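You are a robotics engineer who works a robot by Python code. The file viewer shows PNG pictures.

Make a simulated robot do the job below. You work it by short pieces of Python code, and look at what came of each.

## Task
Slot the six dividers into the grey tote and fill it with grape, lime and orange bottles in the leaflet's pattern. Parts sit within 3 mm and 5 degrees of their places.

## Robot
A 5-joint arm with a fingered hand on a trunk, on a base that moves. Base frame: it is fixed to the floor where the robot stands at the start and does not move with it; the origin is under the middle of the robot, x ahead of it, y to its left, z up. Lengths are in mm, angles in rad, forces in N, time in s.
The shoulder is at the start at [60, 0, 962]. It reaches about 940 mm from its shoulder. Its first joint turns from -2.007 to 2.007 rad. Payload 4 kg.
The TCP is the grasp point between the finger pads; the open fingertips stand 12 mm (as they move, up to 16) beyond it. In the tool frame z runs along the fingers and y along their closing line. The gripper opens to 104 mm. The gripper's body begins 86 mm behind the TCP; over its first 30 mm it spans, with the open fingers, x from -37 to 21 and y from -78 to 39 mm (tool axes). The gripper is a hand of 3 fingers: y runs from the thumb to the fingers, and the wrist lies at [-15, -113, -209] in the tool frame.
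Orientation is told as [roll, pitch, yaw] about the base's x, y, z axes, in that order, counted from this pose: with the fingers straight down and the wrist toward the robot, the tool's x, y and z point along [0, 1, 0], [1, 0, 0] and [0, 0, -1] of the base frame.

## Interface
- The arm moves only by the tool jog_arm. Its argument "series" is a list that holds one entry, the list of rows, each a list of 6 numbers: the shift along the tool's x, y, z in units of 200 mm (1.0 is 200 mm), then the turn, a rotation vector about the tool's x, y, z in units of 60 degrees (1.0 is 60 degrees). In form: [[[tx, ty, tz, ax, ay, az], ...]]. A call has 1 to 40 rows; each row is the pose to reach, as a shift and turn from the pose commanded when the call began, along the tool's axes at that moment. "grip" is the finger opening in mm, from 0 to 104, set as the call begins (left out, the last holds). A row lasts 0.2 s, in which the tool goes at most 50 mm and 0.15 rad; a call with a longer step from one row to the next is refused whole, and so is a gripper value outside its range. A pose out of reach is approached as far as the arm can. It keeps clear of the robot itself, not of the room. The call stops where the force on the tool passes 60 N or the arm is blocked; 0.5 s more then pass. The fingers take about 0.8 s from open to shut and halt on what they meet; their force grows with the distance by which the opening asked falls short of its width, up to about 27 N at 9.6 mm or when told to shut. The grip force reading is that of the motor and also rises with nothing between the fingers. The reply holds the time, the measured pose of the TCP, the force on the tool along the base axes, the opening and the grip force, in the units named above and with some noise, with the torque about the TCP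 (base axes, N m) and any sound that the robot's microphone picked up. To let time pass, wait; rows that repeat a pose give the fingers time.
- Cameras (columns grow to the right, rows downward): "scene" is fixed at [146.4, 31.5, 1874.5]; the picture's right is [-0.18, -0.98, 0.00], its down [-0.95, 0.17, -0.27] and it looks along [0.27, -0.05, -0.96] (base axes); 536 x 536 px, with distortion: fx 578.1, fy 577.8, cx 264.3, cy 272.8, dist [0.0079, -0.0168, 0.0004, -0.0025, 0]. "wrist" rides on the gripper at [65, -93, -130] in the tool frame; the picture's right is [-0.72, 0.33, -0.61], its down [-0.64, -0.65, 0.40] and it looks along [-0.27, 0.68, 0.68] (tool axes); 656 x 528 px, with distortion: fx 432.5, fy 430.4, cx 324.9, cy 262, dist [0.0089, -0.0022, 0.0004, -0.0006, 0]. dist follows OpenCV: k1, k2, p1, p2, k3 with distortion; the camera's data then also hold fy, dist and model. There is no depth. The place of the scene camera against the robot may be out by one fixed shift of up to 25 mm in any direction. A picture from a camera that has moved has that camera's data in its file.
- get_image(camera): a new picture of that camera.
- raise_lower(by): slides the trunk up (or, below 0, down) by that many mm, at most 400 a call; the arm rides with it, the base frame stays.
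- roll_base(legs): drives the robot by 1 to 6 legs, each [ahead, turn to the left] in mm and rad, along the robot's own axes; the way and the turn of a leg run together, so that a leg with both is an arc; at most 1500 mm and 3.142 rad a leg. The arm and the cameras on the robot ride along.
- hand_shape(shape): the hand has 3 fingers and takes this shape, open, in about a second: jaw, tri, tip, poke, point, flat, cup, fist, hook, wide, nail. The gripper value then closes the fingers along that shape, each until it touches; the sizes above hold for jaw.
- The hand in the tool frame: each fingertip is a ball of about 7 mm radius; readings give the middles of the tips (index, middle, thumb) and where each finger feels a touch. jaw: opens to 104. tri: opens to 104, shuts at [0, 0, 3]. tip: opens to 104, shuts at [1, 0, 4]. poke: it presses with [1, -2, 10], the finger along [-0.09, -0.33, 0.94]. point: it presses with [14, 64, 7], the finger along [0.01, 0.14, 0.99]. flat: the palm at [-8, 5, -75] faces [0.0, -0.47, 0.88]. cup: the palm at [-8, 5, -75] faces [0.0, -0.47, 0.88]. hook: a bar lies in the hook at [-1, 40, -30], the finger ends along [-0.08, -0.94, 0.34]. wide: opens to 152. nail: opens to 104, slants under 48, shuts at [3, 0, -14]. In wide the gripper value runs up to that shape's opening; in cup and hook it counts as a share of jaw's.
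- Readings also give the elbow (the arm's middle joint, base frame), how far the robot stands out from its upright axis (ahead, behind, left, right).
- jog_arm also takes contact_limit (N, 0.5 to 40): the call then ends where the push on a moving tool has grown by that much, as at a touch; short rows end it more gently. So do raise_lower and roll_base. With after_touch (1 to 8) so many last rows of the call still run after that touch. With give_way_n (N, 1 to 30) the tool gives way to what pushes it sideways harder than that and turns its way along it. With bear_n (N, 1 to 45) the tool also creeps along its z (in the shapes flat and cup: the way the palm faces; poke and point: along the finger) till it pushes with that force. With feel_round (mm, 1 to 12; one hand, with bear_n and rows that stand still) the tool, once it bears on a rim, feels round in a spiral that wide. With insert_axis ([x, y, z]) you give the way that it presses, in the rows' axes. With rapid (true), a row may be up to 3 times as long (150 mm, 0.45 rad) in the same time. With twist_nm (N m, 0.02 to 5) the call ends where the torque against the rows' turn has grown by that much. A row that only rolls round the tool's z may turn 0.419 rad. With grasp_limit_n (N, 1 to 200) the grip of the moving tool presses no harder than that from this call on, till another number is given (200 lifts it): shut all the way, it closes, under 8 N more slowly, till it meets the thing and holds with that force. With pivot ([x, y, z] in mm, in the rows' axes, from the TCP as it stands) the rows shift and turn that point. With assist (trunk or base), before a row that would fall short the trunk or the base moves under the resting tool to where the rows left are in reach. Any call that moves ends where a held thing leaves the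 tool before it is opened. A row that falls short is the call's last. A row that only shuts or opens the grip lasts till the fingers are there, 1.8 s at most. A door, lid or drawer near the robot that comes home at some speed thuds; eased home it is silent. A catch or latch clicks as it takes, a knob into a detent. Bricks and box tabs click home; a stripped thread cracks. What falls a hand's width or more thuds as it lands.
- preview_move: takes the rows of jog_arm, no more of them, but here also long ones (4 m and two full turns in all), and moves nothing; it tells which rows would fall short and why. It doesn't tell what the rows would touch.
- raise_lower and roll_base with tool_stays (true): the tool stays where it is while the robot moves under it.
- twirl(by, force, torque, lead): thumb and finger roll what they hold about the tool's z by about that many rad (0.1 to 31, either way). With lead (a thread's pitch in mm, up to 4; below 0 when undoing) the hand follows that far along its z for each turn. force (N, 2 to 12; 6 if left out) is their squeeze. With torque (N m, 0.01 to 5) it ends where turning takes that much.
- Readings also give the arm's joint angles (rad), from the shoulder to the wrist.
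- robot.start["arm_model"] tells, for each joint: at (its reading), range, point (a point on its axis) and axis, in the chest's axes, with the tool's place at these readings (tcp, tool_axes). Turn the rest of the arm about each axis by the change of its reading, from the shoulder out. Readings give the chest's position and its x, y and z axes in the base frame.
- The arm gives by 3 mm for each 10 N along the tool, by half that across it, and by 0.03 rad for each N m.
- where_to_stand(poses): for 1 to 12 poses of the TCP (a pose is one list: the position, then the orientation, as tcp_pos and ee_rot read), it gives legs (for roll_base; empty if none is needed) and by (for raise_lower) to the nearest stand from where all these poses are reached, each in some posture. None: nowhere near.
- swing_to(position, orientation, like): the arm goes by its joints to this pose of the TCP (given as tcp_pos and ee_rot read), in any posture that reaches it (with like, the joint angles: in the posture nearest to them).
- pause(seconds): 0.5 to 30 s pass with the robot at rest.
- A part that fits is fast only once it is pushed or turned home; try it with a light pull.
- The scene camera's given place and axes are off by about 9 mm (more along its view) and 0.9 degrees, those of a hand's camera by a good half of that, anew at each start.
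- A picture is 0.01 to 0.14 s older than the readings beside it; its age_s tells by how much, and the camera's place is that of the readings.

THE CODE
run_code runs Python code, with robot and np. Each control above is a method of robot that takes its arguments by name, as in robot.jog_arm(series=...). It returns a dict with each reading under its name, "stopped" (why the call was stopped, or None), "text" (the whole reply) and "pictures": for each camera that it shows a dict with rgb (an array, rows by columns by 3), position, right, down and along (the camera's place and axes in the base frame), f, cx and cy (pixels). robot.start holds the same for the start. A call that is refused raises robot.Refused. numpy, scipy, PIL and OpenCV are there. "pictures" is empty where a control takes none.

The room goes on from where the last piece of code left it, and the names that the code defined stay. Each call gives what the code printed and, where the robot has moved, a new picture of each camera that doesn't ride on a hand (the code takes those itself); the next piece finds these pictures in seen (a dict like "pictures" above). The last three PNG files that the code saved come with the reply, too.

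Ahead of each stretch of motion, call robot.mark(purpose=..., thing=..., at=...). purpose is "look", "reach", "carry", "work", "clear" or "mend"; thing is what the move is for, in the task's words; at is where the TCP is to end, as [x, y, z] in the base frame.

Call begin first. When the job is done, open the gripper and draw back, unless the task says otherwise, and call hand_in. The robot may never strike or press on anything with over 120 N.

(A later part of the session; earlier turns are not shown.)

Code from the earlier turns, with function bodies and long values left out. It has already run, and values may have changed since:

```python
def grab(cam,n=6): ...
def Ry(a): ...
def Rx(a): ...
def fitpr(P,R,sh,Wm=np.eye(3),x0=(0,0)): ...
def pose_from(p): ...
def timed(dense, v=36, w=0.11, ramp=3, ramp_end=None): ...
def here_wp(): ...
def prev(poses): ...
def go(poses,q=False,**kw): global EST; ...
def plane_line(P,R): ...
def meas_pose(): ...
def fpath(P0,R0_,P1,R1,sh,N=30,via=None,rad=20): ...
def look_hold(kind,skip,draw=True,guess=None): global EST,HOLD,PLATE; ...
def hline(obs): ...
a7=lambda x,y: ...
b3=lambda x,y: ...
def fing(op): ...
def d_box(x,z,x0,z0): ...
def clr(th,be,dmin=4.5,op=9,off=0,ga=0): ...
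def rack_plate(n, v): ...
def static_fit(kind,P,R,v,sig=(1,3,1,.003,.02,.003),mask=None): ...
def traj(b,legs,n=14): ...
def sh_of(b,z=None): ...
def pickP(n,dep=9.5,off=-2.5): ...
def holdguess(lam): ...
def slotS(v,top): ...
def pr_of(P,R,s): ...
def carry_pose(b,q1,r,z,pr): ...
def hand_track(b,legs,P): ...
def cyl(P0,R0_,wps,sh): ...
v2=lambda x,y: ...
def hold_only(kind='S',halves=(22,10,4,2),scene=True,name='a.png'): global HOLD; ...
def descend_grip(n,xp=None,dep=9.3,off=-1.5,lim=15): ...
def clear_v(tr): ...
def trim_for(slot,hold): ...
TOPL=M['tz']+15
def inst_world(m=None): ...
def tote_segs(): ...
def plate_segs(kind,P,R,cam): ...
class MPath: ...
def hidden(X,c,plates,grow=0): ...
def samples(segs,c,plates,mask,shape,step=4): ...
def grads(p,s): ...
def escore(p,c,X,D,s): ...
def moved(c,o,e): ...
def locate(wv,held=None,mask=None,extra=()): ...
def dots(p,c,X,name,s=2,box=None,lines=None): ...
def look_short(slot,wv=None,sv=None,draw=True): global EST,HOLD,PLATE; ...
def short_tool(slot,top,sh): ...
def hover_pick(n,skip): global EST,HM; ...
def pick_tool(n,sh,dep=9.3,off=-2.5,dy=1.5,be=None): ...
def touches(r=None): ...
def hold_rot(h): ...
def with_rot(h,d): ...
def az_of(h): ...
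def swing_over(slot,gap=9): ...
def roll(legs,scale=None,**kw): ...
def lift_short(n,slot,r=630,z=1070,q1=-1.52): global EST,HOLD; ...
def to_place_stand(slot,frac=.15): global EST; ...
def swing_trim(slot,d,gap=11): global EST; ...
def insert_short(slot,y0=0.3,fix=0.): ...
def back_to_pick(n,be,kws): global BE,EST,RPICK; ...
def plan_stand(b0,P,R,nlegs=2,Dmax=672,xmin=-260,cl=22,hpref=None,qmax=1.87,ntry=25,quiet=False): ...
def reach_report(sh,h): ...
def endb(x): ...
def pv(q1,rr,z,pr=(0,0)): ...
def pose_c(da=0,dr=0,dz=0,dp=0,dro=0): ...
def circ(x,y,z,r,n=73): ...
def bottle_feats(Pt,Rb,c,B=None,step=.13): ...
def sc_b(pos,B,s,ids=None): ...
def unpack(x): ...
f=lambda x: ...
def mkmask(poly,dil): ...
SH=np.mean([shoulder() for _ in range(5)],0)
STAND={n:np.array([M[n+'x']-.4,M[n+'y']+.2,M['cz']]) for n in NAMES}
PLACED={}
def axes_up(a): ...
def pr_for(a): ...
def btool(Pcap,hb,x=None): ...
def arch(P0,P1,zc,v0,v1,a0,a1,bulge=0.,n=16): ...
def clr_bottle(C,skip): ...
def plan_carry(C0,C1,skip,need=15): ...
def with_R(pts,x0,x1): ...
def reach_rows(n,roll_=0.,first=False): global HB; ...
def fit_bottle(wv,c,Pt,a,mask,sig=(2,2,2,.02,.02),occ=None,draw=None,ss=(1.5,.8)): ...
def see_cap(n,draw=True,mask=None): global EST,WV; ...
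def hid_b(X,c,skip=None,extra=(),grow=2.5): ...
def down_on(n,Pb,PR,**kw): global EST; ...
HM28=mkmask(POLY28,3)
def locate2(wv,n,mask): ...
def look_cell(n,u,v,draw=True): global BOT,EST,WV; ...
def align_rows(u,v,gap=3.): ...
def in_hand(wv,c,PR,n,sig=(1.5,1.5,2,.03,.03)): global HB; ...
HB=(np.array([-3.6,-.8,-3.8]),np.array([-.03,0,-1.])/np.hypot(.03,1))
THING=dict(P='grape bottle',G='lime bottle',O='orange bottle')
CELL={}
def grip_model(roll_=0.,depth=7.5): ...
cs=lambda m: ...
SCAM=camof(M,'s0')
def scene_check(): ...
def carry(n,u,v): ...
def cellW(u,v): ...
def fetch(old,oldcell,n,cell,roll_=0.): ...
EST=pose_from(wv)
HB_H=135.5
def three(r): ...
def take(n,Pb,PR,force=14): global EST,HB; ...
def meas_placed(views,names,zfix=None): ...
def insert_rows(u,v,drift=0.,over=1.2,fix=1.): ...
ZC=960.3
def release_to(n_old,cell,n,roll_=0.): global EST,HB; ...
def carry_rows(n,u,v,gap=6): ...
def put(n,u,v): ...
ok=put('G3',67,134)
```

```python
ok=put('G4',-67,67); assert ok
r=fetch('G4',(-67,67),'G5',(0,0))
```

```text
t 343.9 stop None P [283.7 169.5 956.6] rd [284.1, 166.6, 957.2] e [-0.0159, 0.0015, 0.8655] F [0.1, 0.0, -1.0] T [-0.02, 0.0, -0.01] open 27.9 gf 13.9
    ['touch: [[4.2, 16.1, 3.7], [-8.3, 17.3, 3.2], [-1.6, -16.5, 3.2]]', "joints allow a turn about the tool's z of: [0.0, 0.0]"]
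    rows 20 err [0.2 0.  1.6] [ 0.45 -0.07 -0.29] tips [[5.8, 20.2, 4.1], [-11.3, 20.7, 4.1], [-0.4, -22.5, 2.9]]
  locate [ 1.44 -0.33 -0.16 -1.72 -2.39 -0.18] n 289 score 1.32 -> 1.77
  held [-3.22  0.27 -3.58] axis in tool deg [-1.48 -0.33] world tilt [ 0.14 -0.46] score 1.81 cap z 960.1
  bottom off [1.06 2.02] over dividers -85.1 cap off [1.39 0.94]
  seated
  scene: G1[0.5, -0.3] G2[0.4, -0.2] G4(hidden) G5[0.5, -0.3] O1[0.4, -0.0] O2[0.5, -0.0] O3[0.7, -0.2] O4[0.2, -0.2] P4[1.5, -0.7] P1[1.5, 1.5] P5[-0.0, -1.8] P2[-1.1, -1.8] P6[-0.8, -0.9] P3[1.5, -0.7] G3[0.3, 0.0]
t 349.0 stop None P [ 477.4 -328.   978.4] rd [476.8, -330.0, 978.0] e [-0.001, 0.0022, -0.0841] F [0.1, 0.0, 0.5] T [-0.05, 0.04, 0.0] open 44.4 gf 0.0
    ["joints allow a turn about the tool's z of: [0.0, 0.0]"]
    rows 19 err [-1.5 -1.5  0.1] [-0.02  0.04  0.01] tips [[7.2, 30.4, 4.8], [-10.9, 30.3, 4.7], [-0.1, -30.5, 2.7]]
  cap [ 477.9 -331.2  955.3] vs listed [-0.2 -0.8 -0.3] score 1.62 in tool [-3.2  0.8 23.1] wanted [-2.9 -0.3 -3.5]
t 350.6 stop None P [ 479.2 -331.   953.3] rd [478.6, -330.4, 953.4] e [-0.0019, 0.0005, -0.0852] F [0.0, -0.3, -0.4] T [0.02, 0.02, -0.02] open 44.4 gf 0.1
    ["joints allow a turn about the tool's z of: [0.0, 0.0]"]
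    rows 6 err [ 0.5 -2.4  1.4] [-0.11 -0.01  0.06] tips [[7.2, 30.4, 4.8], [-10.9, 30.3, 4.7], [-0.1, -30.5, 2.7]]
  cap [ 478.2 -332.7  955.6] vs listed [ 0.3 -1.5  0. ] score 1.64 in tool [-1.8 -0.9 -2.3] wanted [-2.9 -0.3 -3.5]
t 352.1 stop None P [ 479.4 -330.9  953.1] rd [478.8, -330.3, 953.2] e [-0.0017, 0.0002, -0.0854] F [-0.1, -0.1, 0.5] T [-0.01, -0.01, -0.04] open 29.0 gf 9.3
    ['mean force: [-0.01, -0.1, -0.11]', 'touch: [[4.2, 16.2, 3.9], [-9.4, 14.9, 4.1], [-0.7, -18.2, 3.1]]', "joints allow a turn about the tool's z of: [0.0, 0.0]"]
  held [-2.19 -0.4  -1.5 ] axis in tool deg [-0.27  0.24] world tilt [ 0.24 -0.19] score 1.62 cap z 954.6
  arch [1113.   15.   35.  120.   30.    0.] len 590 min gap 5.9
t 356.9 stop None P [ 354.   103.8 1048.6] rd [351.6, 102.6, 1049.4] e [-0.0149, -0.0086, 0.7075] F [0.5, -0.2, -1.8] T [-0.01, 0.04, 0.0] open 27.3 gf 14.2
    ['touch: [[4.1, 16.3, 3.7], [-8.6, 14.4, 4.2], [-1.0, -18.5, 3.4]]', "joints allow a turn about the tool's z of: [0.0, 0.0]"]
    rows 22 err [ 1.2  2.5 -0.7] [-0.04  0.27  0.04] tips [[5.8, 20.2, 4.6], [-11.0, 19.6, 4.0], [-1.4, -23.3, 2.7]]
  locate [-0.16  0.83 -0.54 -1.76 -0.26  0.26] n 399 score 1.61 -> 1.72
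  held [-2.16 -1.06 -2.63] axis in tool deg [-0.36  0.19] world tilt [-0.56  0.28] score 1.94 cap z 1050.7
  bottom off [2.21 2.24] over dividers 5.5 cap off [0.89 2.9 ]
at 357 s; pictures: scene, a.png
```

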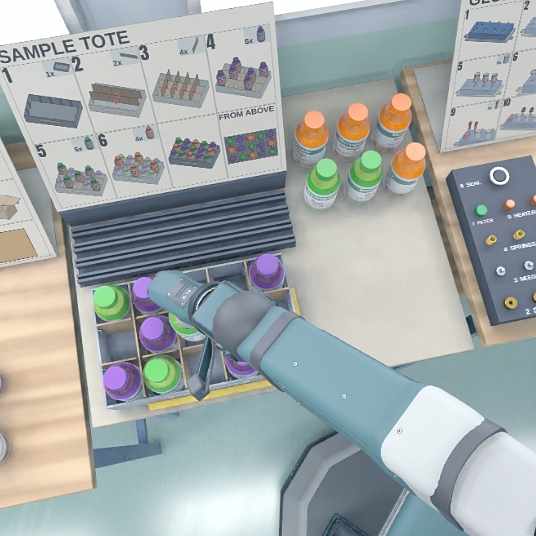

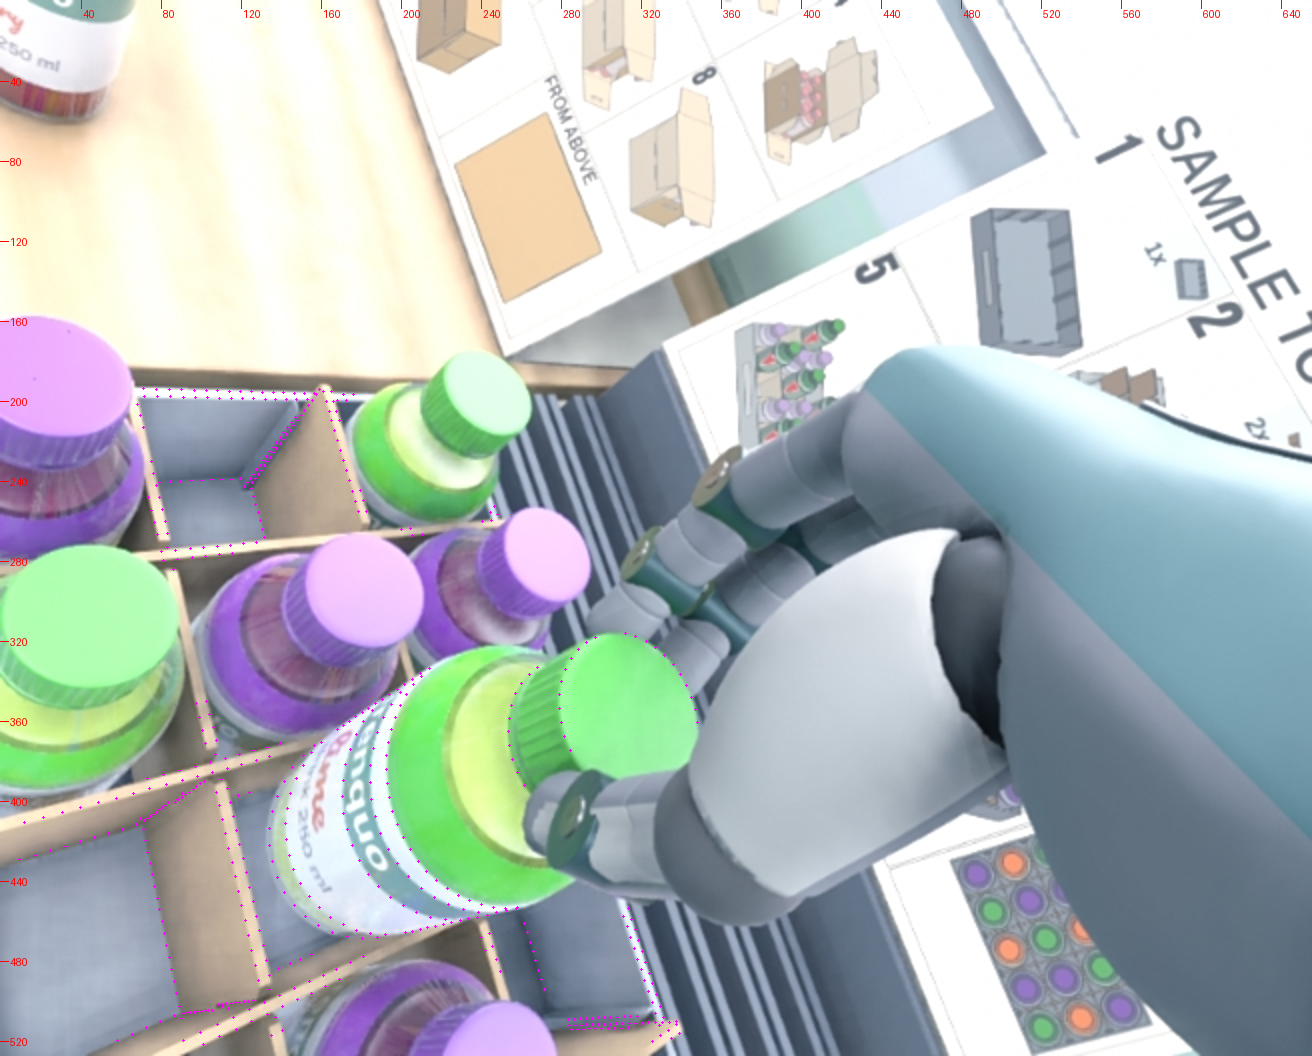

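```python
def audit(n=None,mask=None):
    wv=grab('wrist',6); mask=HM28 if mask is None else mask; cW,_,_=locate2(wv,n,mask); sv=grab('scene',6); Pw,Rw=pose_from(wv); ex=[Pw+Rw@HB[0]] if n else []
    print('wrist'); a=meas_placed([(wv,cW,mask,ex)],list(PLACED)); print('scene'); b_=meas_placed([(sv,SCAM,None,None)],list(PLACED)); return a,b_
audit('G5');
```

```text
locate [-0.16  0.82 -0.55 -1.7  -0.23  0.29] n 400 score 1.58 -> 1.68
wrist
  P4 (-67, 134) off nominal [ 2.02 -0.23] = 2.04 cap z 960.0 views [40]
  P1 (67, 67) off nominal [1.65 2.23] = 2.77 cap z 960.0 views [62]
  P5 (0, 67) off nominal [ 0.66 -1.05] = 1.24 cap z 959.9 views [80]
  P2 (0, -67) off nominal [-1.17 -0.75] = 1.39 cap z 960.2 views [33]
  G3 (67, 134) off nominal [-0.1  -0.62] = 0.63 cap z 960.1 views [84]
  G4 (-67, 67) off nominal [0.23 1.75] = 1.77 cap z 960.8 views [56]
scene
  P4 (-67, 134) off nominal [ 1.4 -0.2] = 1.42 cap z 960.0 views [40]
  P1 (67, 67) off nominal [1.67 2.29] = 2.84 cap z 960.0 views [40]
  P5 (0, 67) off nominal [ 0.16 -1.74] = 1.75 cap z 960.0 views [40]
  P3 (67, -134) off nominal [ 1.48 -0.58] = 1.59 cap z 960.3 views [40]
  G3 (67, 134) off nominal [ 0.27 -0.17] = 0.32 cap z 960.3 views [40]
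  G4 (-67, 67) off nominal [0.57 1.92] = 2.0 cap z 960.3 views [40]
at 357 s; pictures: none, as the robot has not moved
```

```python
ok=put('G5',0,0); assert ok
r=fetch('G5',(0,0),'G1',(67,-67))
```

```text
t 361.6 stop None P [353.3 100.7 959. ] rd [352.0, 99.5, 958.0] e [-0.0078, -0.002, 0.695] F [-0.8, 0.6, -0.5] T [-0.03, 0.01, 0.03] open 27.3 gf 14.4
    ['touch: [[4.5, 16.6, 4.7], [-8.9, 14.4, 4.5], [-0.6, -18.4, 3.0]]', "joints allow a turn about the tool's z of: [0.0, 0.0]"]
    rows 21 err [ 0.1 -1.4  2. ] [-0.04 -0.04  0.08] tips [[5.8, 20.2, 4.6], [-11.0, 19.6, 4.0], [0.0, -23.2, 3.3]]
  locate [-0.41  0.75 -0.86 -1.93  0.3  -0.93] n 330 score 1.23 -> 1.67
  held [-2.13 -1.02 -2.37] axis in tool deg [-0.31  0.27] world tilt [0.05 0.32] score 1.59 cap z 960.5
  bottom off [-0.08 -1.  ] over dividers -84.7 cap off [ 0.03 -0.26]
  seated
  scene: G1[0.5, -0.2] G2[0.4, -0.2] G5(hidden) O1[0.4, -0.1] O2[0.5, -0.0] O3[0.7, -0.2] O4[0.2, -0.2] P4[1.6, -1.3] P1[1.5, 1.4] P5[-0.0, -1.6] P2(hidden) P6(hidden) P3[1.5, -0.6] G3[-0.2, -1.2] G4[0.7, 1.8]
t 365.7 stop None P [ 570.4 -169.4  976.6] rd [568.5, -169.0, 977.4] e [-0.0003, -0.0067, 0.1585] F [-0.3, 0.2, -1.3] T [-0.02, 0.03, -0.01] open 44.8 gf 0.0
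    ["joints allow a turn about the tool's z of: [0.0, 0.0]"]
    rows 15 err [-3.5 -1.7 -1.1] [ 0.09 -0.41 -0.1 ] tips [[5.0, 29.8, 3.6], [-11.2, 30.0, 3.8], [0.2, -31.0, 3.1]]
  cap [ 573.8 -171.7  955.1] vs listed [ 0.7 -1.3 -0.5] score 1.67 in tool [-2.8  2.9 21.5] wanted [-2.9 -0.3 -3.5]
t 367.1 stop None P [ 573.6 -169.4  953. ] rd [574.2, -169.5, 951.9] e [0.0003, 0.0013, 0.1569] F [0.3, -0.4, -0.3] T [-0.02, 0.0, 0.01] open 44.8 gf 0.1
    ["joints allow a turn about the tool's z of: [0.0, 0.0]"]
    rows 5 err [ 0.3 -0.6  0.6] [ 0.09  0.05 -0.08] tips [[5.0, 29.8, 3.6], [-11.2, 30.0, 3.8], [0.2, -31.0, 3.1]]
  cap [ 573.2 -172.1  956. ] vs listed [-0.5 -0.4  0.4] score 1.71 in tool [-2.7 -0.8 -3.1] wanted [-2.9 -0.3 -3.5]
t 368.2 stop None P [ 573.7 -169.3  953.2] rd [574.2, -169.5, 952.2] e [0.0003, 0.0004, 0.1569] F [-0.3, 0.2, -0.4] T [0.03, 0.0, 0.0] open 30.8 gf 9.6
    ['mean force: [0.09, -0.11, 0.27]', 'touch: [[3.2, 16.1, 4.4], [-8.2, 16.0, 4.2], [0.0, -17.9, 3.1]]', "joints allow a turn about the tool's z of: [0.0, 0.0]"]
  held [-2.84 -1.05 -2.8 ] axis in tool deg [-0.01 -0.06] world tilt [-0.03 -0.04] score 1.71 cap z 956.0
  arch [1113.   15.    3.  120.   25.    0.] len 392 min gap 5.7
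t 371.8 stop None P [ 419.3   35.2 1048.7] rd [419.0, 35.3, 1047.4] e [-0.0075, -0.006, 0.5442] F [0.7, -1.3, -3.1] T [0.03, 0.01, 0.0] open 28.2 gf 14.0
    ['touch: [[5.0, 15.8, 2.7], [-8.3, 16.1, 4.1], [-0.3, -17.9, 2.9]]', "joints allow a turn about the tool's z of: [0.0, 0.0]"]
    rows 16 err [-0.1  0.3 -0.4] [ 0.23  0.25 -0.33] tips [[6.8, 19.6, 3.2], [-12.1, 21.0, 4.4], [-0.2, -23.2, 3.2]]
  locate [ 0.18  1.6  -0.81  0.09 -1.62 -0.56] n 287 score 1.41 -> 1.68
  held [-2.78 -0.12 -2.79] axis in tool deg [-1.41  0.12] world tilt [ 0.22 -0.96] score 1.88 cap z 1050.7
  bottom off [-0.4   4.07] over dividers 5.4 cap off [0.13 1.81]
at 372 s; pictures: scene, a.png
```

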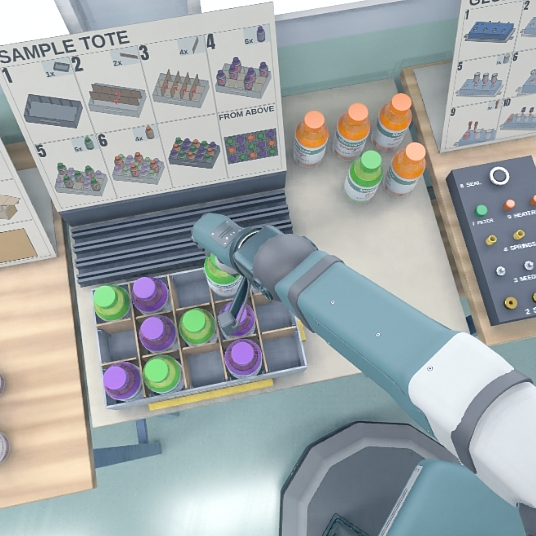

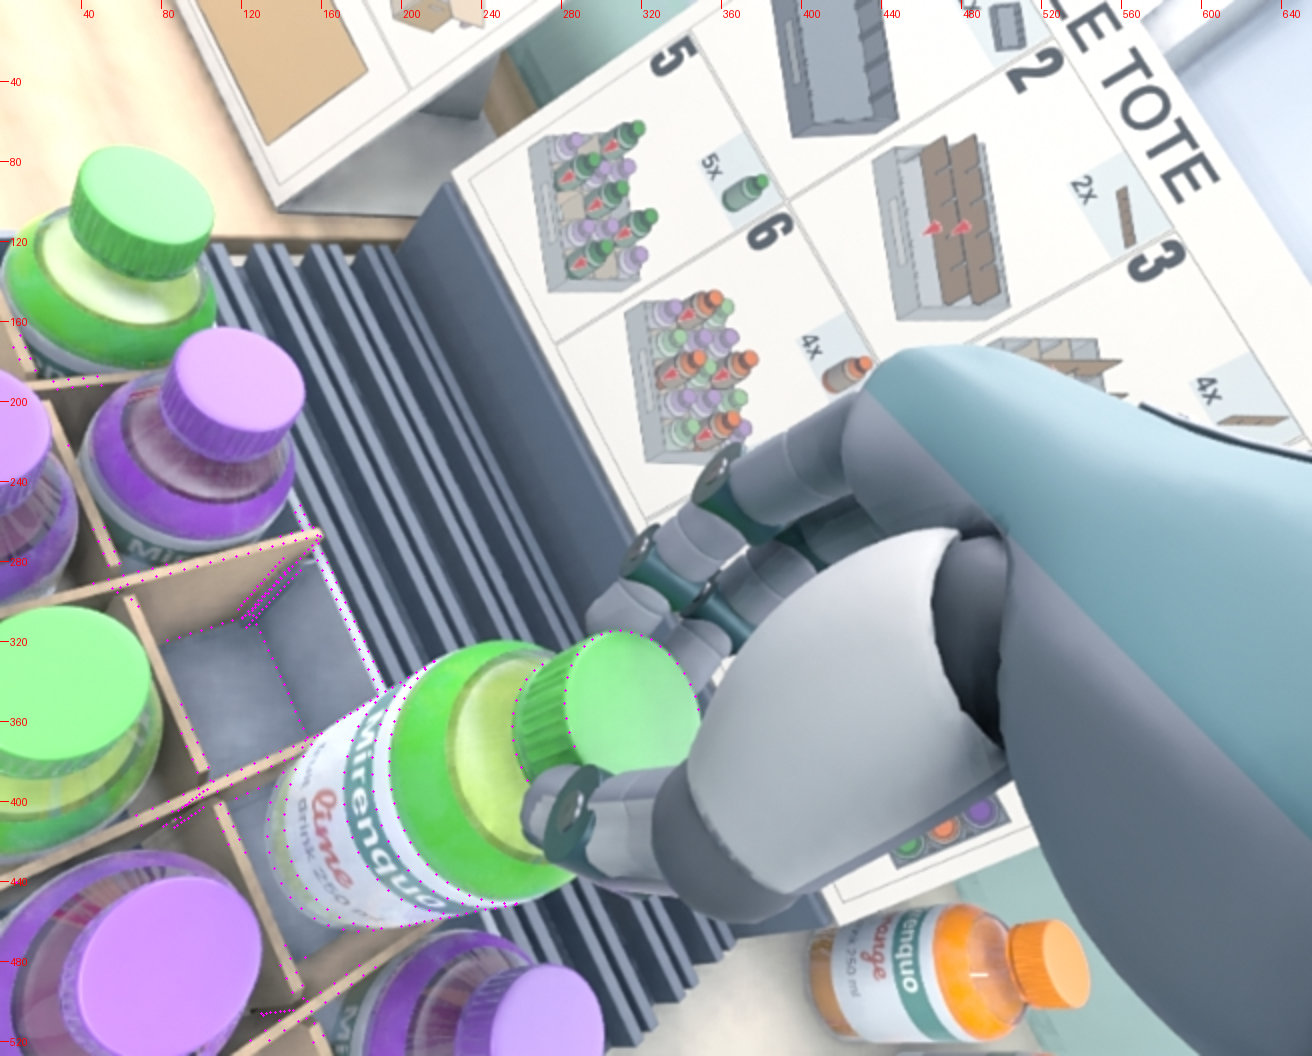

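```python
ok=put('G1',67,-67); assert ok
r=fetch('G1',(67,-67),'G2',(-67,-134))
```

```text
t 372.5 stop None P [ 419.2   34.4 1045.9] rd [418.4, 33.3, 1045.7] e [-0.0242, -0.0035, 0.568] F [-0.1, 0.1, -2.8] T [-0.02, 0.0, 0.0] open 28.2 gf 14.3
    ['touch: [[5.2, 17.0, 2.6], [-10.2, 16.0, 4.3], [0.1, -18.0, 3.3]]', "joints allow a turn about the tool's z of: [0.0, 0.0]"]
    rows 1 err [-0.5 -1.   0.4] [ 0.06 -0.1   0.11] tips [[6.8, 19.6, 3.2], [-12.1, 21.0, 4.4], [-0.2, -23.2, 3.2]]
  locate [-0.05  1.31 -0.45 -0.14 -1.94 -0.81] n 283 score 1.4 -> 1.66
  held [-3.    0.05 -2.46] axis in tool deg [-1.58  0.13] world tilt [-0.06 -0.19] score 1.86 cap z 1047.9
  bottom off [0.3  1.21] over dividers 2.7 cap off [0.15 0.75]
t 376.8 stop None P [420.3  32.1 958.9] rd [419.8, 33.0, 956.9] e [-0.0333, -0.0002, 0.5745] F [-0.1, -0.4, -0.4] T [0.03, 0.01, -0.04] open 28.2 gf 14.0
    ['touch: [[2.7, 15.6, 3.2], [-9.5, 16.2, 3.8], [-1.5, -17.9, 2.6]]', "joints allow a turn about the tool's z of: [0.0, 0.0]"]
    rows 20 err [ 1.4 -2.2  1.3] [-0.31 -0.05  0.23] tips [[4.6, 20.0, 2.7], [-12.1, 21.0, 4.4], [-0.2, -23.2, 3.2]]
  locate [-0.38  1.51 -1.51  0.28 -1.83 -0.62] n 247 score 1.04 -> 1.64
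  held [-3.44 -0.31 -2.99] axis in tool deg [-1.93 -0.06] world tilt [-0.16 -0.07] score 1.62 cap z 960.5
  bottom off [ 1.17 -1.75] over dividers -84.8 cap off [ 0.8  -1.91]
  seated
  scene: G1(hidden) G2[0.4, -0.2] O1[0.4, -0.0] O2[0.5, -0.0] O3[0.7, -0.2] O4[0.2, -0.2] P4[1.6, -1.3] P1[1.5, 1.3] P5[-0.0, -1.8] P2[-0.3, -0.3] P6[-1.6, -0.8] P3(hidden) G3[-0.2, -1.2] G4[0.7, 1.8] G5[-0.5, -1.6]
t 380.7 stop None P [ 572.7 -249.9  976.3] rd [571.6, -251.4, 975.4] e [-0.0008, 0.007, 0.0411] F [0.5, -0.5, -0.3] T [-0.01, 0.01, 0.0] open 44.8 gf 0.1
    ["joints allow a turn about the tool's z of: [0.0, 0.0]"]
    rows 14 err [-1.1 -3.  -2.3] [ 0.02  0.37 -0.15] tips [[4.4, 29.8, 3.1], [-11.0, 29.6, 3.3], [-0.1, -31.5, 2.9]]
  cap [ 573.9 -251.7  955.9] vs listed [ 0.8 -1.2  0.3] score 1.63 in tool [-1.9  1.3 20.4] wanted [-2.9 -0.3 -3.5]
t 382.1 stop None P [ 573.9 -248.   951.8] rd [573.2, -249.7, 951.8] e [-0.0001, -0.002, 0.0439] F [-0.2, 0.5, 0.0] T [0.03, 0.01, -0.02] open 44.8 gf 0.0
    ["joints allow a turn about the tool's z of: [0.0, 0.0]"]
    rows 5 err [-0.6 -0.1 -0.4] [ 0.   -0.09  0.15] tips [[4.4, 29.8, 3.1], [-11.0, 29.6, 3.3], [-0.1, -31.5, 2.9]]
  cap [ 573.6 -251.2  955.4] vs listed [-0.4  0.5 -0.2] score 1.67 in tool [-3.1 -0.5 -3.6] wanted [-2.9 -0.3 -3.5]
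t 383.4 stop None P [ 574.  -247.9  951.9] rd [573.2, -249.6, 951.9] e [-0.0, -0.0021, 0.044] F [-0.6, -0.4, 0.9] T [-0.03, 0.01, 0.02] open 30.5 gf 9.2
    ['mean force: [-0.03, -0.06, -0.01]', 'touch: [[4.6, 16.8, 4.5], [-9.1, 17.1, 3.3], [-1.5, -16.9, 2.4]]', "joints allow a turn about the tool's z of: [0.0, 0.0]"]
  held [-3.21 -0.05 -4.18] axis in tool deg [-0.04 -0.03] world tilt [-0.15 -0.05] score 1.68 cap z 956.1
  arch [1065.   15.    3.  120.   60.    0.] len 414 min gap 6.0
t 387.3 stop None P [ 285.3  -33.7 1047.6] rd [283.7, -34.4, 1048.0] e [-0.0109, -0.0083, 0.5709] F [-0.4, -0.4, -2.7] T [0.0, 0.02, 0.02] open 28.3 gf 13.3
    ['touch: [[4.3, 16.3, 3.5], [-9.3, 17.7, 3.2], [-2.5, -17.1, 2.8]]', "joints allow a turn about the tool's z of: [0.0, 0.0]"]
    rows 17 err [ 0.5 -1.4  0.8] [ 0.08  0.08 -0.15] tips [[6.1, 19.5, 3.8], [-11.6, 22.4, 4.3], [-0.6, -22.0, 2.8]]
  locate [-1.06  1.46  0.74  1.92  1.89 -0.13] n 494 score 1.24 -> 1.75
  held [-3.83  0.37 -3.69] axis in tool deg [-1.    0.31] world tilt [ 0.17 -0.52] score 1.82 cap z 1052.1
  bottom off [-0.36  0.82] over dividers 6.8 cap off [ 0.04 -0.4 ]
at 387 s; pictures: scene, a.png
```

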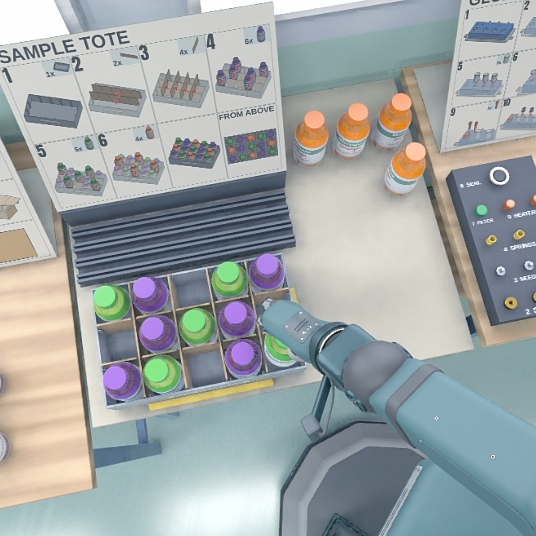

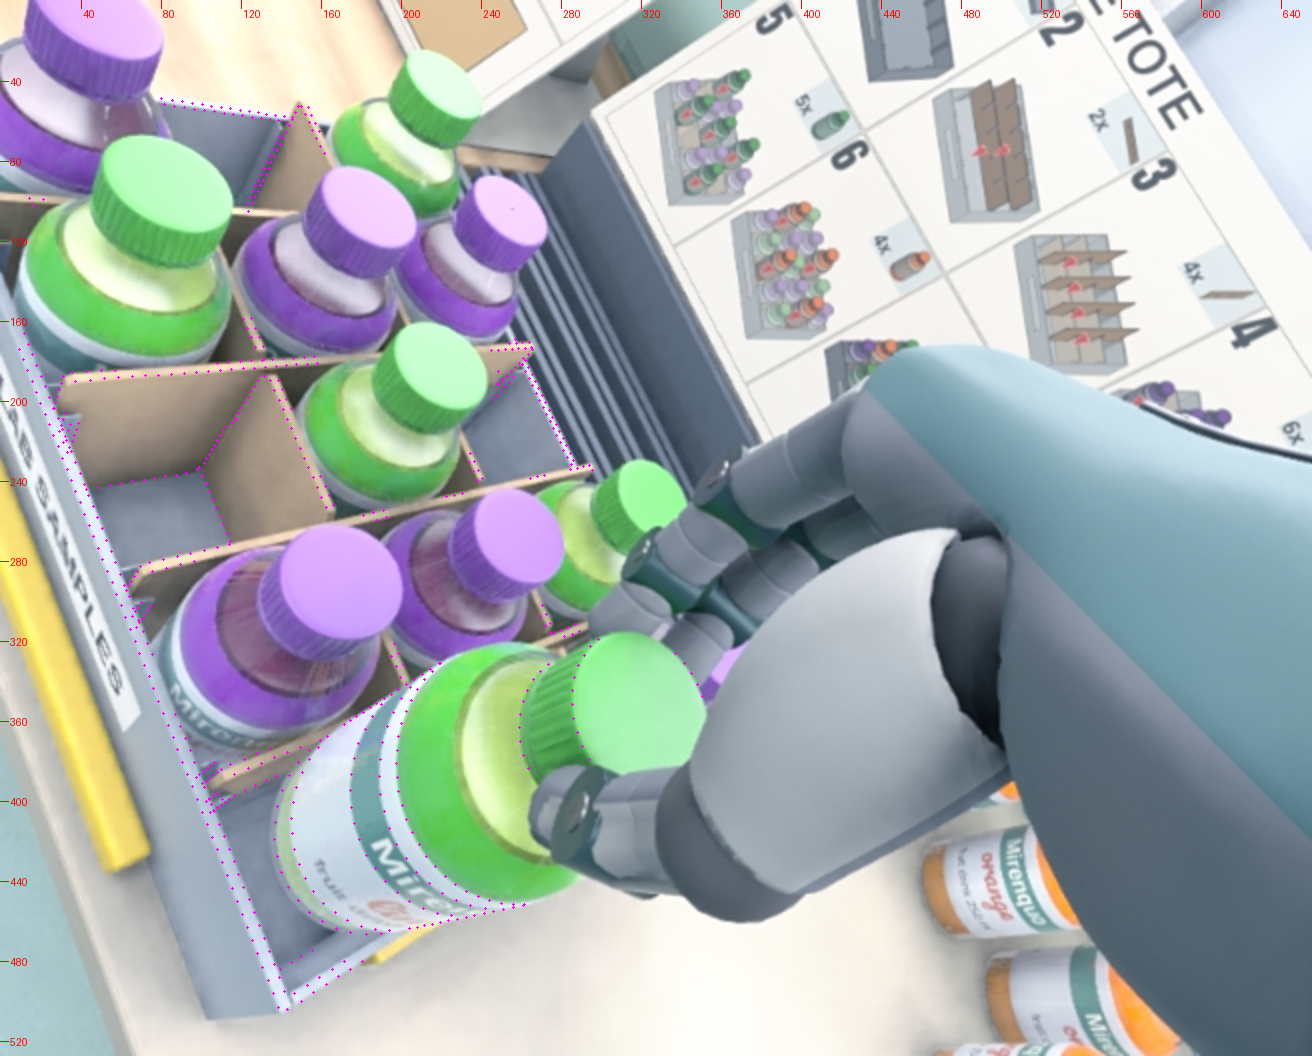

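```python
HP=np.array([(sx*w,y,z) for sx in(-1,1) for w,y,z in[(20,38,11),(20,55,-5),(22,68,-33),(28,72,-60),(30,50,-100),(40,0,-130),(12,-45,5),(25,-60,-40),(45,-100,-200)]]+[(95,-93,-130),(80,-65,-115)],float)
def hand_gap(poses):
    g=[]
    for P,R in poses:
        X=P+HP@R.T; dn=np.maximum((609+(X[:,2]-896)*.577-X[:,0])*.866,0); dy=np.maximum(-109-X[:,1],0)
        dn2=np.maximum((618+(X[:,2]-828)*.577-X[:,0])*.866,0); dy2=np.maximum(X[:,1]+420,0)
        g.append(min(np.hypot(dn,dy).min(),np.hypot(dn2,dy2).min()))
    return np.array(g)
def release_to(n_old,cell,n,roll_=0.):
    global HB,EST
    side=EST[1]@[0,(HB[0][1]+.4)*.7,0]
    hb=grip_model(roll_); P1,R1,x1=btool(STAND[n],hb); x0=fitpr(*EST,SH,x0=here_wp()[1:])[0]
    for bl in(0,-20,-40,-60,-80):
        dense=with_R(arch(EST[0]+side,P1+[0,0,27],EST[0][2]+44,19,2,45,60,bl),x0,x1); g=hand_gap(dense)
        if g.min()>=min(28,g[-1]-3): break
    print('  reach bulge',bl,'hand gap',g.min().round(),g[-1].round()); assert g.min()>18
    rows=[EST]+timed(dense,v=40,w=.11,ramp=3,ramp_end=4)
    t=prev(rows); assert 'short' not in t,t
    PLACED[n_old]=np.r_[cellW(*cell),ZC]; STAND.pop(n_old,None); CELL[n_old]=cell; HB=hb
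    robot.mark(purpose="reach",thing=THING[n[0]],at=[float(v) for v in P1])
    return go(rows,grip=45)
def carry(n,u,v):
    rows=carry_rows(n,u,v); t=prev(rows); assert 'short' not in t,t
    g=hand_gap(rows).min(); print('  hand gap',g.round()); assert g>18
    robot.mark(purpose="carry",thing=THING[n[0]],at=[*map(float,cellW(u,v)),957.])
    r=go(rows); assert not r['stopped'] and r['opening']>22,r['stopped']; look_cell(n,u,v); return r
ok=put('G2',-67,-134); assert ok
r=fetch('G2',(-67,-134),'O4',(0,134))
```

```text
t 392.5 stop stopped in row 21: the force on the tool changed by as much as was asked; the commanded pose now lies on the row's line, as far along as the tool got P [282.8 -32.5 957.5] rd [283.7, -33.8, 956.9] e [-0.0168, -0.0065, 0.5815] F [-0.5, -0.9, -0.4] T [0.01, 0.01, -0.02] open 29.1 gf 13.6
    ['touch: [[3.9, 16.3, 3.5], [-9.0, 17.2, 3.2], [-0.6, -16.3, 2.3]]', "joints allow a turn about the tool's z of: [0.0, 0.0]", "stopped in row 21: the force on the tool changed by as much as was asked; the commanded pose now lies on the row's line, as far along as the tool got"]
    rows 21 err [-0.5 -1.   1.9] [ 0.05 -0.06  0.02] tips [[6.1, 19.5, 3.8], [-10.2, 22.4, 4.0], [-0.6, -22.0, 2.8]]
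  locate [ 0.7   1.15 -0.05 -0.19  0.76  0.93] n 340 score 1.42 -> 1.84
  held [-3.95  0.26 -3.54] axis in tool deg [-0.88  0.48] world tilt [0.09 0.14] score 1.72 cap z 961.1
  bottom off [-0.84 -0.01] over dividers -84.1 cap off [-0.63  0.34]
  seated
  scene: G2(hidden) O1[0.4, -0.1] O2[0.5, -0.0] O3[0.7, -0.2] O4[0.2, -0.2] P4[1.6, -1.3] P1[1.5, 1.3] P5[-0.1, -1.9] P2[-1.3, -1.8] P6[-0.7, -0.6] P3[1.4, -0.7] G3[0.3, 0.0] G4[0.7, 1.8] G5[-0.6, -1.5] G1[1.1, -2.1]
  reach bulge 0 hand gap 98.0 98.0
t 396.7 stop None P [ 574.9 -330.6  977.7] rd [573.1, -330.1, 977.6] e [-0.0027, -0.0001, -0.0726] F [0.0, -0.9, 0.6] T [0.0, -0.03, 0.03] open 45.0 gf 0.2
    ["joints allow a turn about the tool's z of: [0.0, 0.0]"]
    rows 16 err [ 0.2 -2.8 -1.5] [-0.14 -0.02  0.08] tips [[6.2, 29.0, 3.1], [-11.7, 30.3, 3.8], [0.3, -31.2, 2.7]]
  cap [ 574.5 -332.5  955.5] vs listed [ 1.2 -2.1 -0.1] score 1.67 in tool [-1.9 -0.4 22.2] wanted [-2.9 -0.3 -3.5]
t 398.3 stop None P [ 574.7 -328.4  953.7] rd [574.2, -328.1, 954.5] e [0.0015, -0.0019, -0.0774] F [-0.9, -0.4, 0.0] T [0.03, 0.0, 0.06] open 45.0 gf 0.1
    ["joints allow a turn about the tool's z of: [0.0, 0.0]"]
    rows 6 err [-0.6  1.4  2. ] [ 0.12 -0.15 -0.06] tips [[6.2, 29.0, 3.1], [-11.7, 30.3, 3.8], [0.3, -31.2, 2.7]]
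  cap [ 573.4 -332.   955.1] vs listed [-1.   0.5 -0.5] score 1.69 in tool [-3.7 -0.9 -1.4] wanted [-2.9 -0.3 -3.5]
t 399.6 stop None P [ 574.  -329.3  954.1] rd [573.9, -329.3, 952.7] e [0.0029, -0.0014, -0.079] F [0.3, -0.3, 0.8] T [-0.02, 0.01, -0.01] open 30.9 gf 9.0
    ['mean force: [0.15, -0.15, 0.22]', 'touch: [[3.6, 15.0, 3.8], [-10.0, 16.0, 3.9], [-0.6, -18.1, 2.7]]', "joints allow a turn about the tool's z of: [0.0, 0.0]"]
  held [-3.22 -1.21 -2.62] axis in tool deg [ 0.15 -0.28] world tilt [-0.36  0.01] score 1.7 cap z 956.7
  arch [1113.   15.   35.  120.   30.    0.] len 745 min gap 5.8
  hand gap 90.0
t 405.2 stop None P [ 352.6  238.8 1047.6] rd [351.3, 237.4, 1047.3] e [-0.0081, -0.0028, 0.849] F [-0.1, 0.7, -3.4] T [0.0, -0.01, 0.0] open 26.3 gf 14.1
    ['touch: [[3.7, 15.1, 4.5], [-10.5, 15.7, 3.6], [-1.1, -18.5, 3.4]]', "joints allow a turn about the tool's z of: [0.0, 0.0]"]
    rows 26 err [ 0.9  2.4 -1.1] [-0.02  0.02  0.05] tips [[6.2, 18.7, 4.1], [-11.0, 19.1, 3.3], [1.2, -22.5, 2.5]]
  locate [-0.89 -0.79 -0.2  -0.57  0.47 -0.41] n 114 score 1.28 -> 1.81
  held [-4.24 -0.92 -1.55] axis in tool deg [-1.89  0.18] world tilt [ 1.11 -0.9 ] score 1.77 cap z 1049.0
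  bottom off [-1.66  3.19] over dividers 3.8 cap off [0.97 1.07]
at 405 s; pictures: scene, a.png
```

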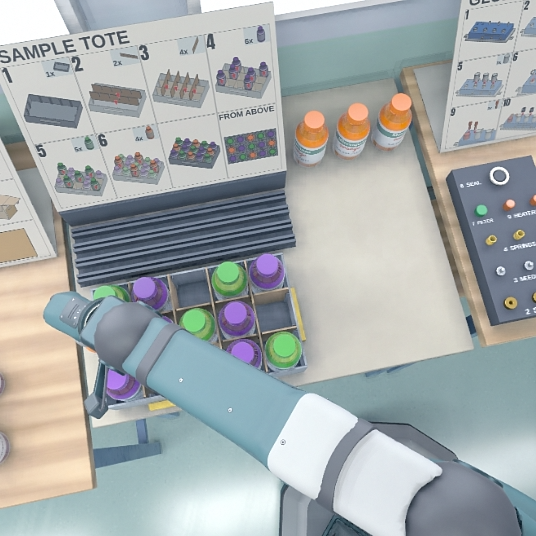

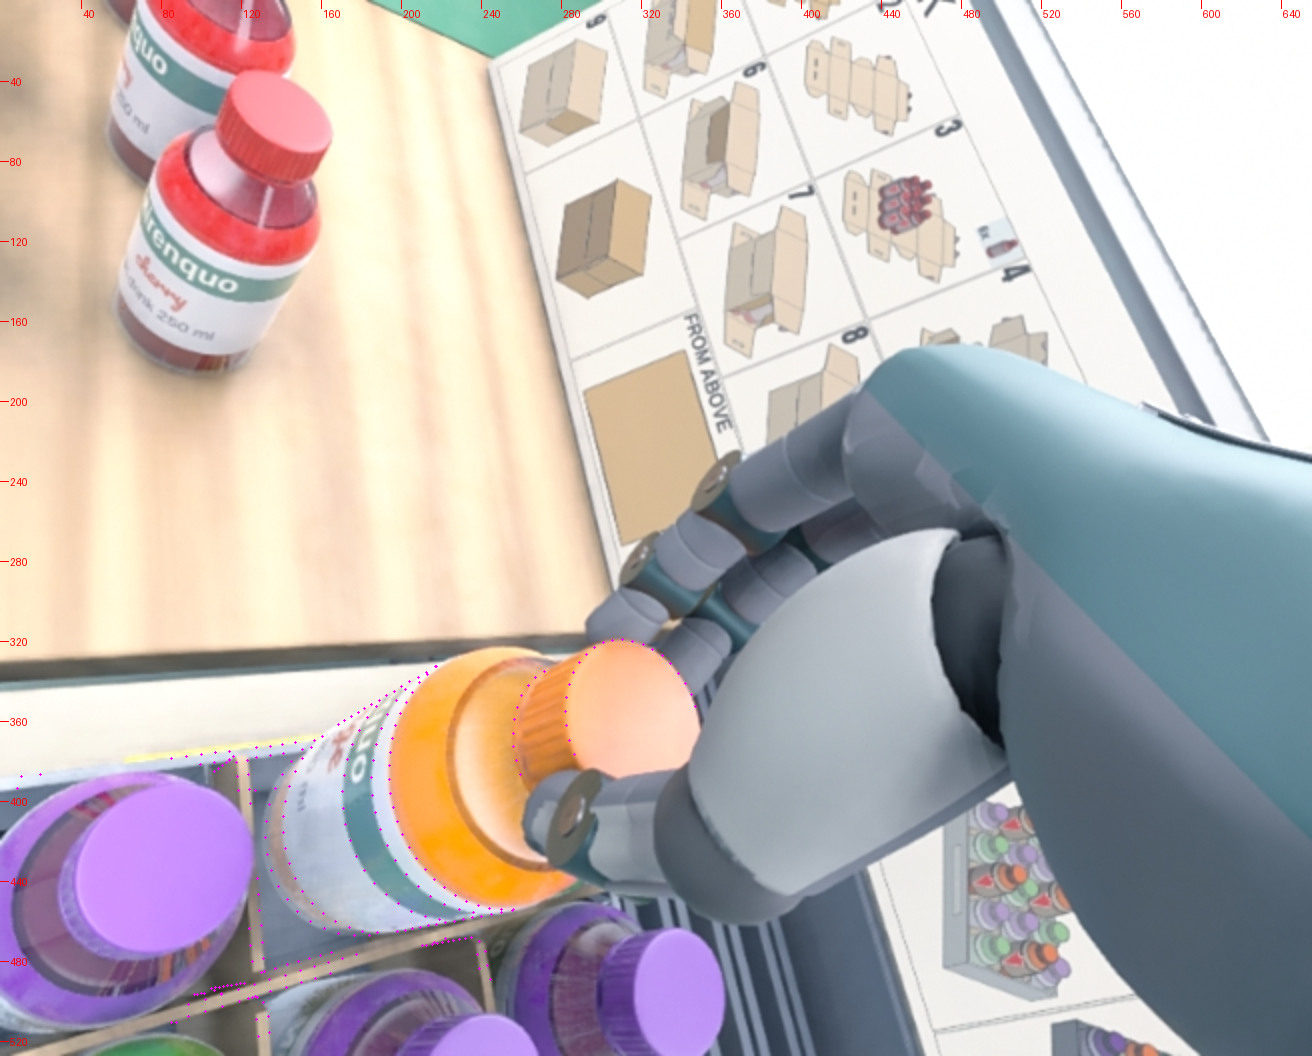

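```python
ok=put('O4',0,134); assert ok
r=fetch('O4',(0,134),'O1',(-67,0))
```

```text
t 409.8 stop None P [349.9 237.5 958.3] rd [348.7, 235.7, 958.3] e [-0.0354, -0.0071, 0.8861] F [0.0, 0.1, -0.4] T [0.05, -0.02, -0.02] open 26.9 gf 14.0
    ['touch: [[4.2, 14.6, 4.0], [-9.9, 16.0, 3.7], [-0.9, -17.6, 3.1]]', "joints allow a turn about the tool's z of: [0.0, 0.0]"]
    rows 21 err [-1.1  0.1  0.9] [ 0.09 -0.2   0.2 ] tips [[6.2, 18.7, 4.1], [-11.0, 19.1, 3.3], [1.2, -22.5, 2.5]]
  locate [ 0.32 -0.64  0.1  -0.32  0.01 -0.01] n 82 score 1.5 -> 1.87
  held [-4.14  0.11 -0.85] axis in tool deg [-0.4   1.43] world tilt [-0.62  1.84] score 1.72 cap z 959.4
  bottom off [ 1.62 -3.5 ] over dividers -85.8 cap off [0.16 0.85]
  seated
  scene: O1[0.4, -0.1] O2[0.5, -0.1] O3[0.8, -0.2] O4(hidden) P4[1.9, 0.2] P1[1.5, 1.3] P5(hidden) P2[-1.3, -1.8] P6[-0.2, -1.1] P3[1.4, -0.7] G3[0.3, 0.0] G4(hidden) G5[-0.4, -1.5] G1[1.0, -2.1] G2[-0.8, -0.4]
  reach bulge -80 hand gap 4.0 21.0
Traceback (most recent call last):
  File "code133", line 2, in <module>
    r=fetch('O4',(0,134),'O1',(-67,0))
  File "code116", line 8, in fetch
    r=release_to(old,oldcell,n,roll_); assert not r['stopped']
  File "code132", line 16, in release_to
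    print('  reach bulge',bl,'hand gap',g.min().round(),g[-1].round()); assert g.min()>18
                                                                               ^^^^^^^^^^
AssertionError
at 410 s; pictures: scene, a.png
```

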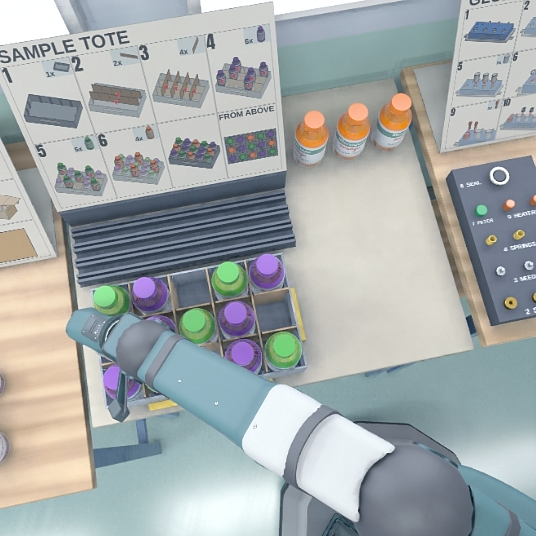

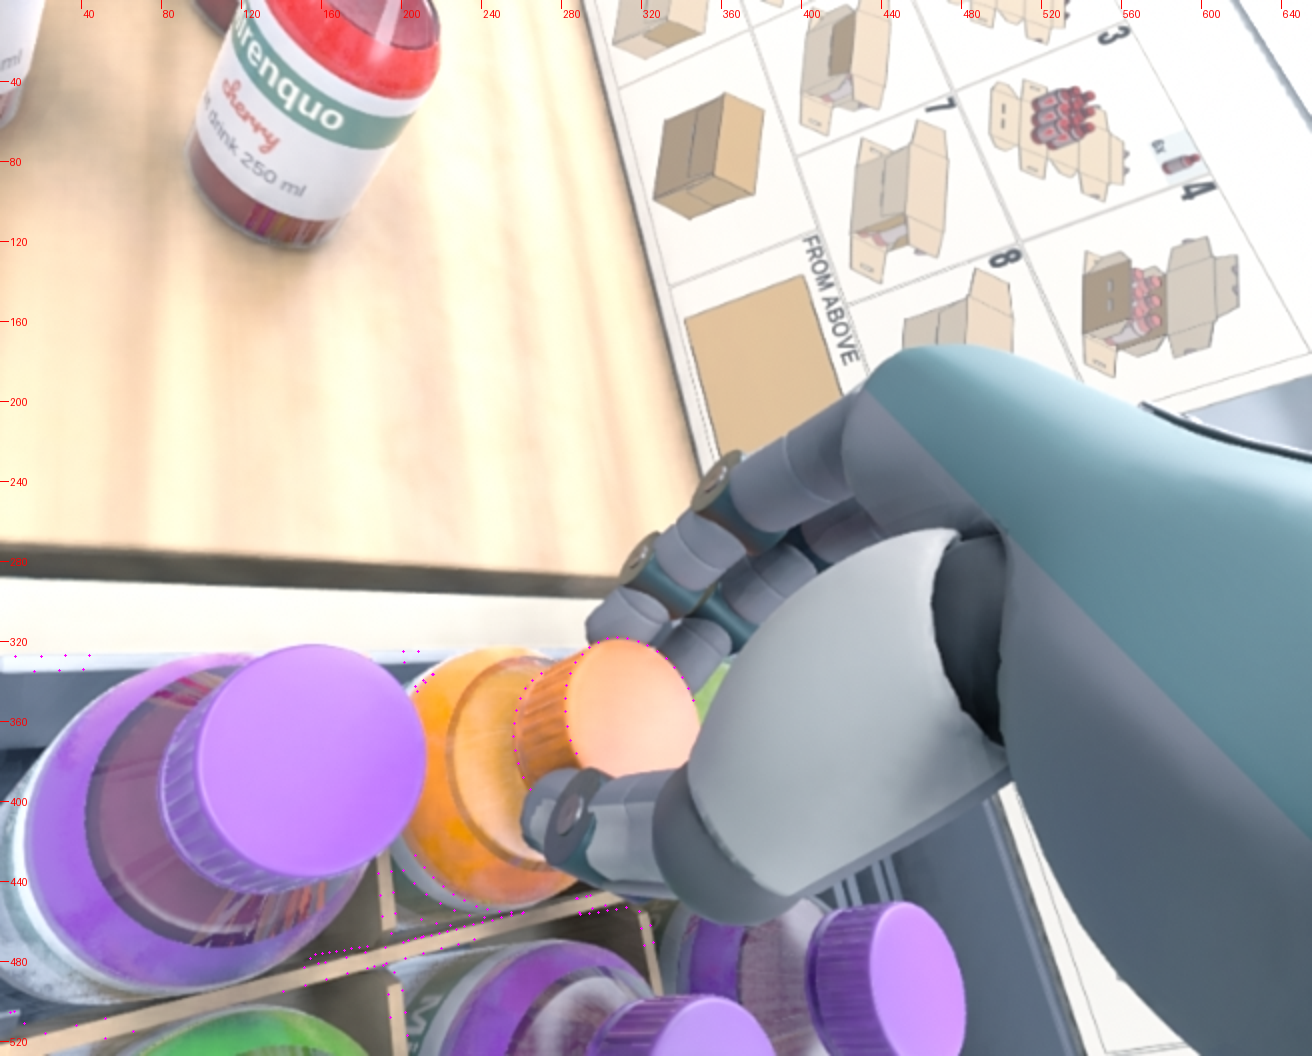

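```python
HB=(np.array([-4.2,-.6,-1.5]),HB[1])
r=fetch('O4',(0,134),'O2',(-67,0))
```

```text
scene: O1[0.4, -0.1] O2[0.5, -0.1] O3[0.8, -0.2] O4(hidden) P4[1.9, 0.2] P1[1.5, 1.3] P5(hidden) P2[-1.3, -1.8] P6[-0.2, -1.1] P3[1.4, -0.7] G3[0.3, 0.0] G4(hidden) G5[-0.4, -1.5] G1[1.0, -2.1] G2[-0.8, -0.4]
  reach bulge -20 hand gap 31.0 107.0
t 415.0 stop None P [ 664.1 -251.2  977. ] rd [663.7, -251.5, 976.9] e [-0.0014, 0.007, 0.0364] F [-0.2, 0.8, -0.8] T [-0.03, 0.0, 0.01] open 44.7 gf 0.1
    ["joints allow a turn about the tool's z of: [0.0, 0.0]"]
    rows 21 err [-4.5 -3.7 -2.1] [-0.02  0.37 -0.1 ] tips [[6.3, 29.5, 4.2], [-10.9, 28.4, 4.2], [-0.6, -30.8, 2.8]]
  cap [ 666.7 -252.4  955.4] vs listed [-1.5 -1.9 -0.2] score 1.65 in tool [-1.3  2.7 21.6] wanted [-2.9 -0.3 -3.5]
t 416.8 stop None P [ 669.9 -249.7  953.1] rd [667.8, -249.4, 953.0] e [-0.0021, -0.0028, 0.0388] F [-0.5, -0.4, -0.8] T [-0.03, 0.01, -0.05] open 44.7 gf 0.2
    ["joints allow a turn about the tool's z of: [0.0, 0.0]"]
    rows 6 err [ 2.  -0.1  1. ] [ 0.   -0.19  0.11] tips [[6.3, 29.5, 4.2], [-10.9, 28.4, 4.2], [-0.6, -30.8, 2.8]]
  cap [ 669.9 -252.5  955.4] vs listed [ 3.2 -0.1 -0.2] score 1.63 in tool [-2.8 -0.2 -2.3] wanted [-2.9 -0.3 -3.5]
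t 417.9 stop None P [ 669.7 -249.7  952.8] rd [667.6, -249.5, 952.7] e [-0.0021, -0.0022, 0.0388] F [-0.9, -0.6, -0.6] T [0.02, 0.0, -0.01] open 29.6 gf 9.9
    ['mean force: [-0.04, 0.21, 0.02]', 'touch: [[4.2, 16.6, 3.6], [-8.9, 17.6, 4.5], [-0.7, -16.8, 2.8]]', "joints allow a turn about the tool's z of: [0.0, 0.0]"]
  held [-2.48 -0.48 -3.36] axis in tool deg [ 0.15 -0.07] world tilt [-0.21  0.26] score 1.65 cap z 956.2
  arch [1119.   40.   20.  120.   40.   30.] len 670 min gap 5.8
  hand gap 95.0
t 423.2 stop None P [ 286.8  103.6 1048.2] rd [285.7, 103.3, 1046.4] e [-0.0051, -0.0134, 0.7703] F [-0.3, 0.0, -2.3] T [0.0, 0.02, 0.02] open 26.8 gf 14.1
    ['touch: [[5.1, 15.7, 4.5], [-8.5, 16.5, 4.5], [-2.3, -18.1, 2.7]]', "joints allow a turn about the tool's z of: [0.0, 0.0]"]
    rows 24 err [ 1.9  2.7 -0.6] [ 0.44 -0.07 -0.29] tips [[7.4, 19.9, 4.2], [-10.8, 21.6, 4.9], [-1.1, -21.8, 3.3]]
  locate [-0.17  1.25 -1.2   0.09  0.54 -0.36] n 244 score 1.32 -> 1.64
  held [-2.99 -0.09 -2.94] axis in tool deg [-0.36  0.07] world tilt [-0.42 -0.54] score 1.99 cap z 1049.9
  bottom off [3.21 4.54] over dividers 4.7 cap off [2.21 3.25]
at 423 s; pictures: scene, a.png
```

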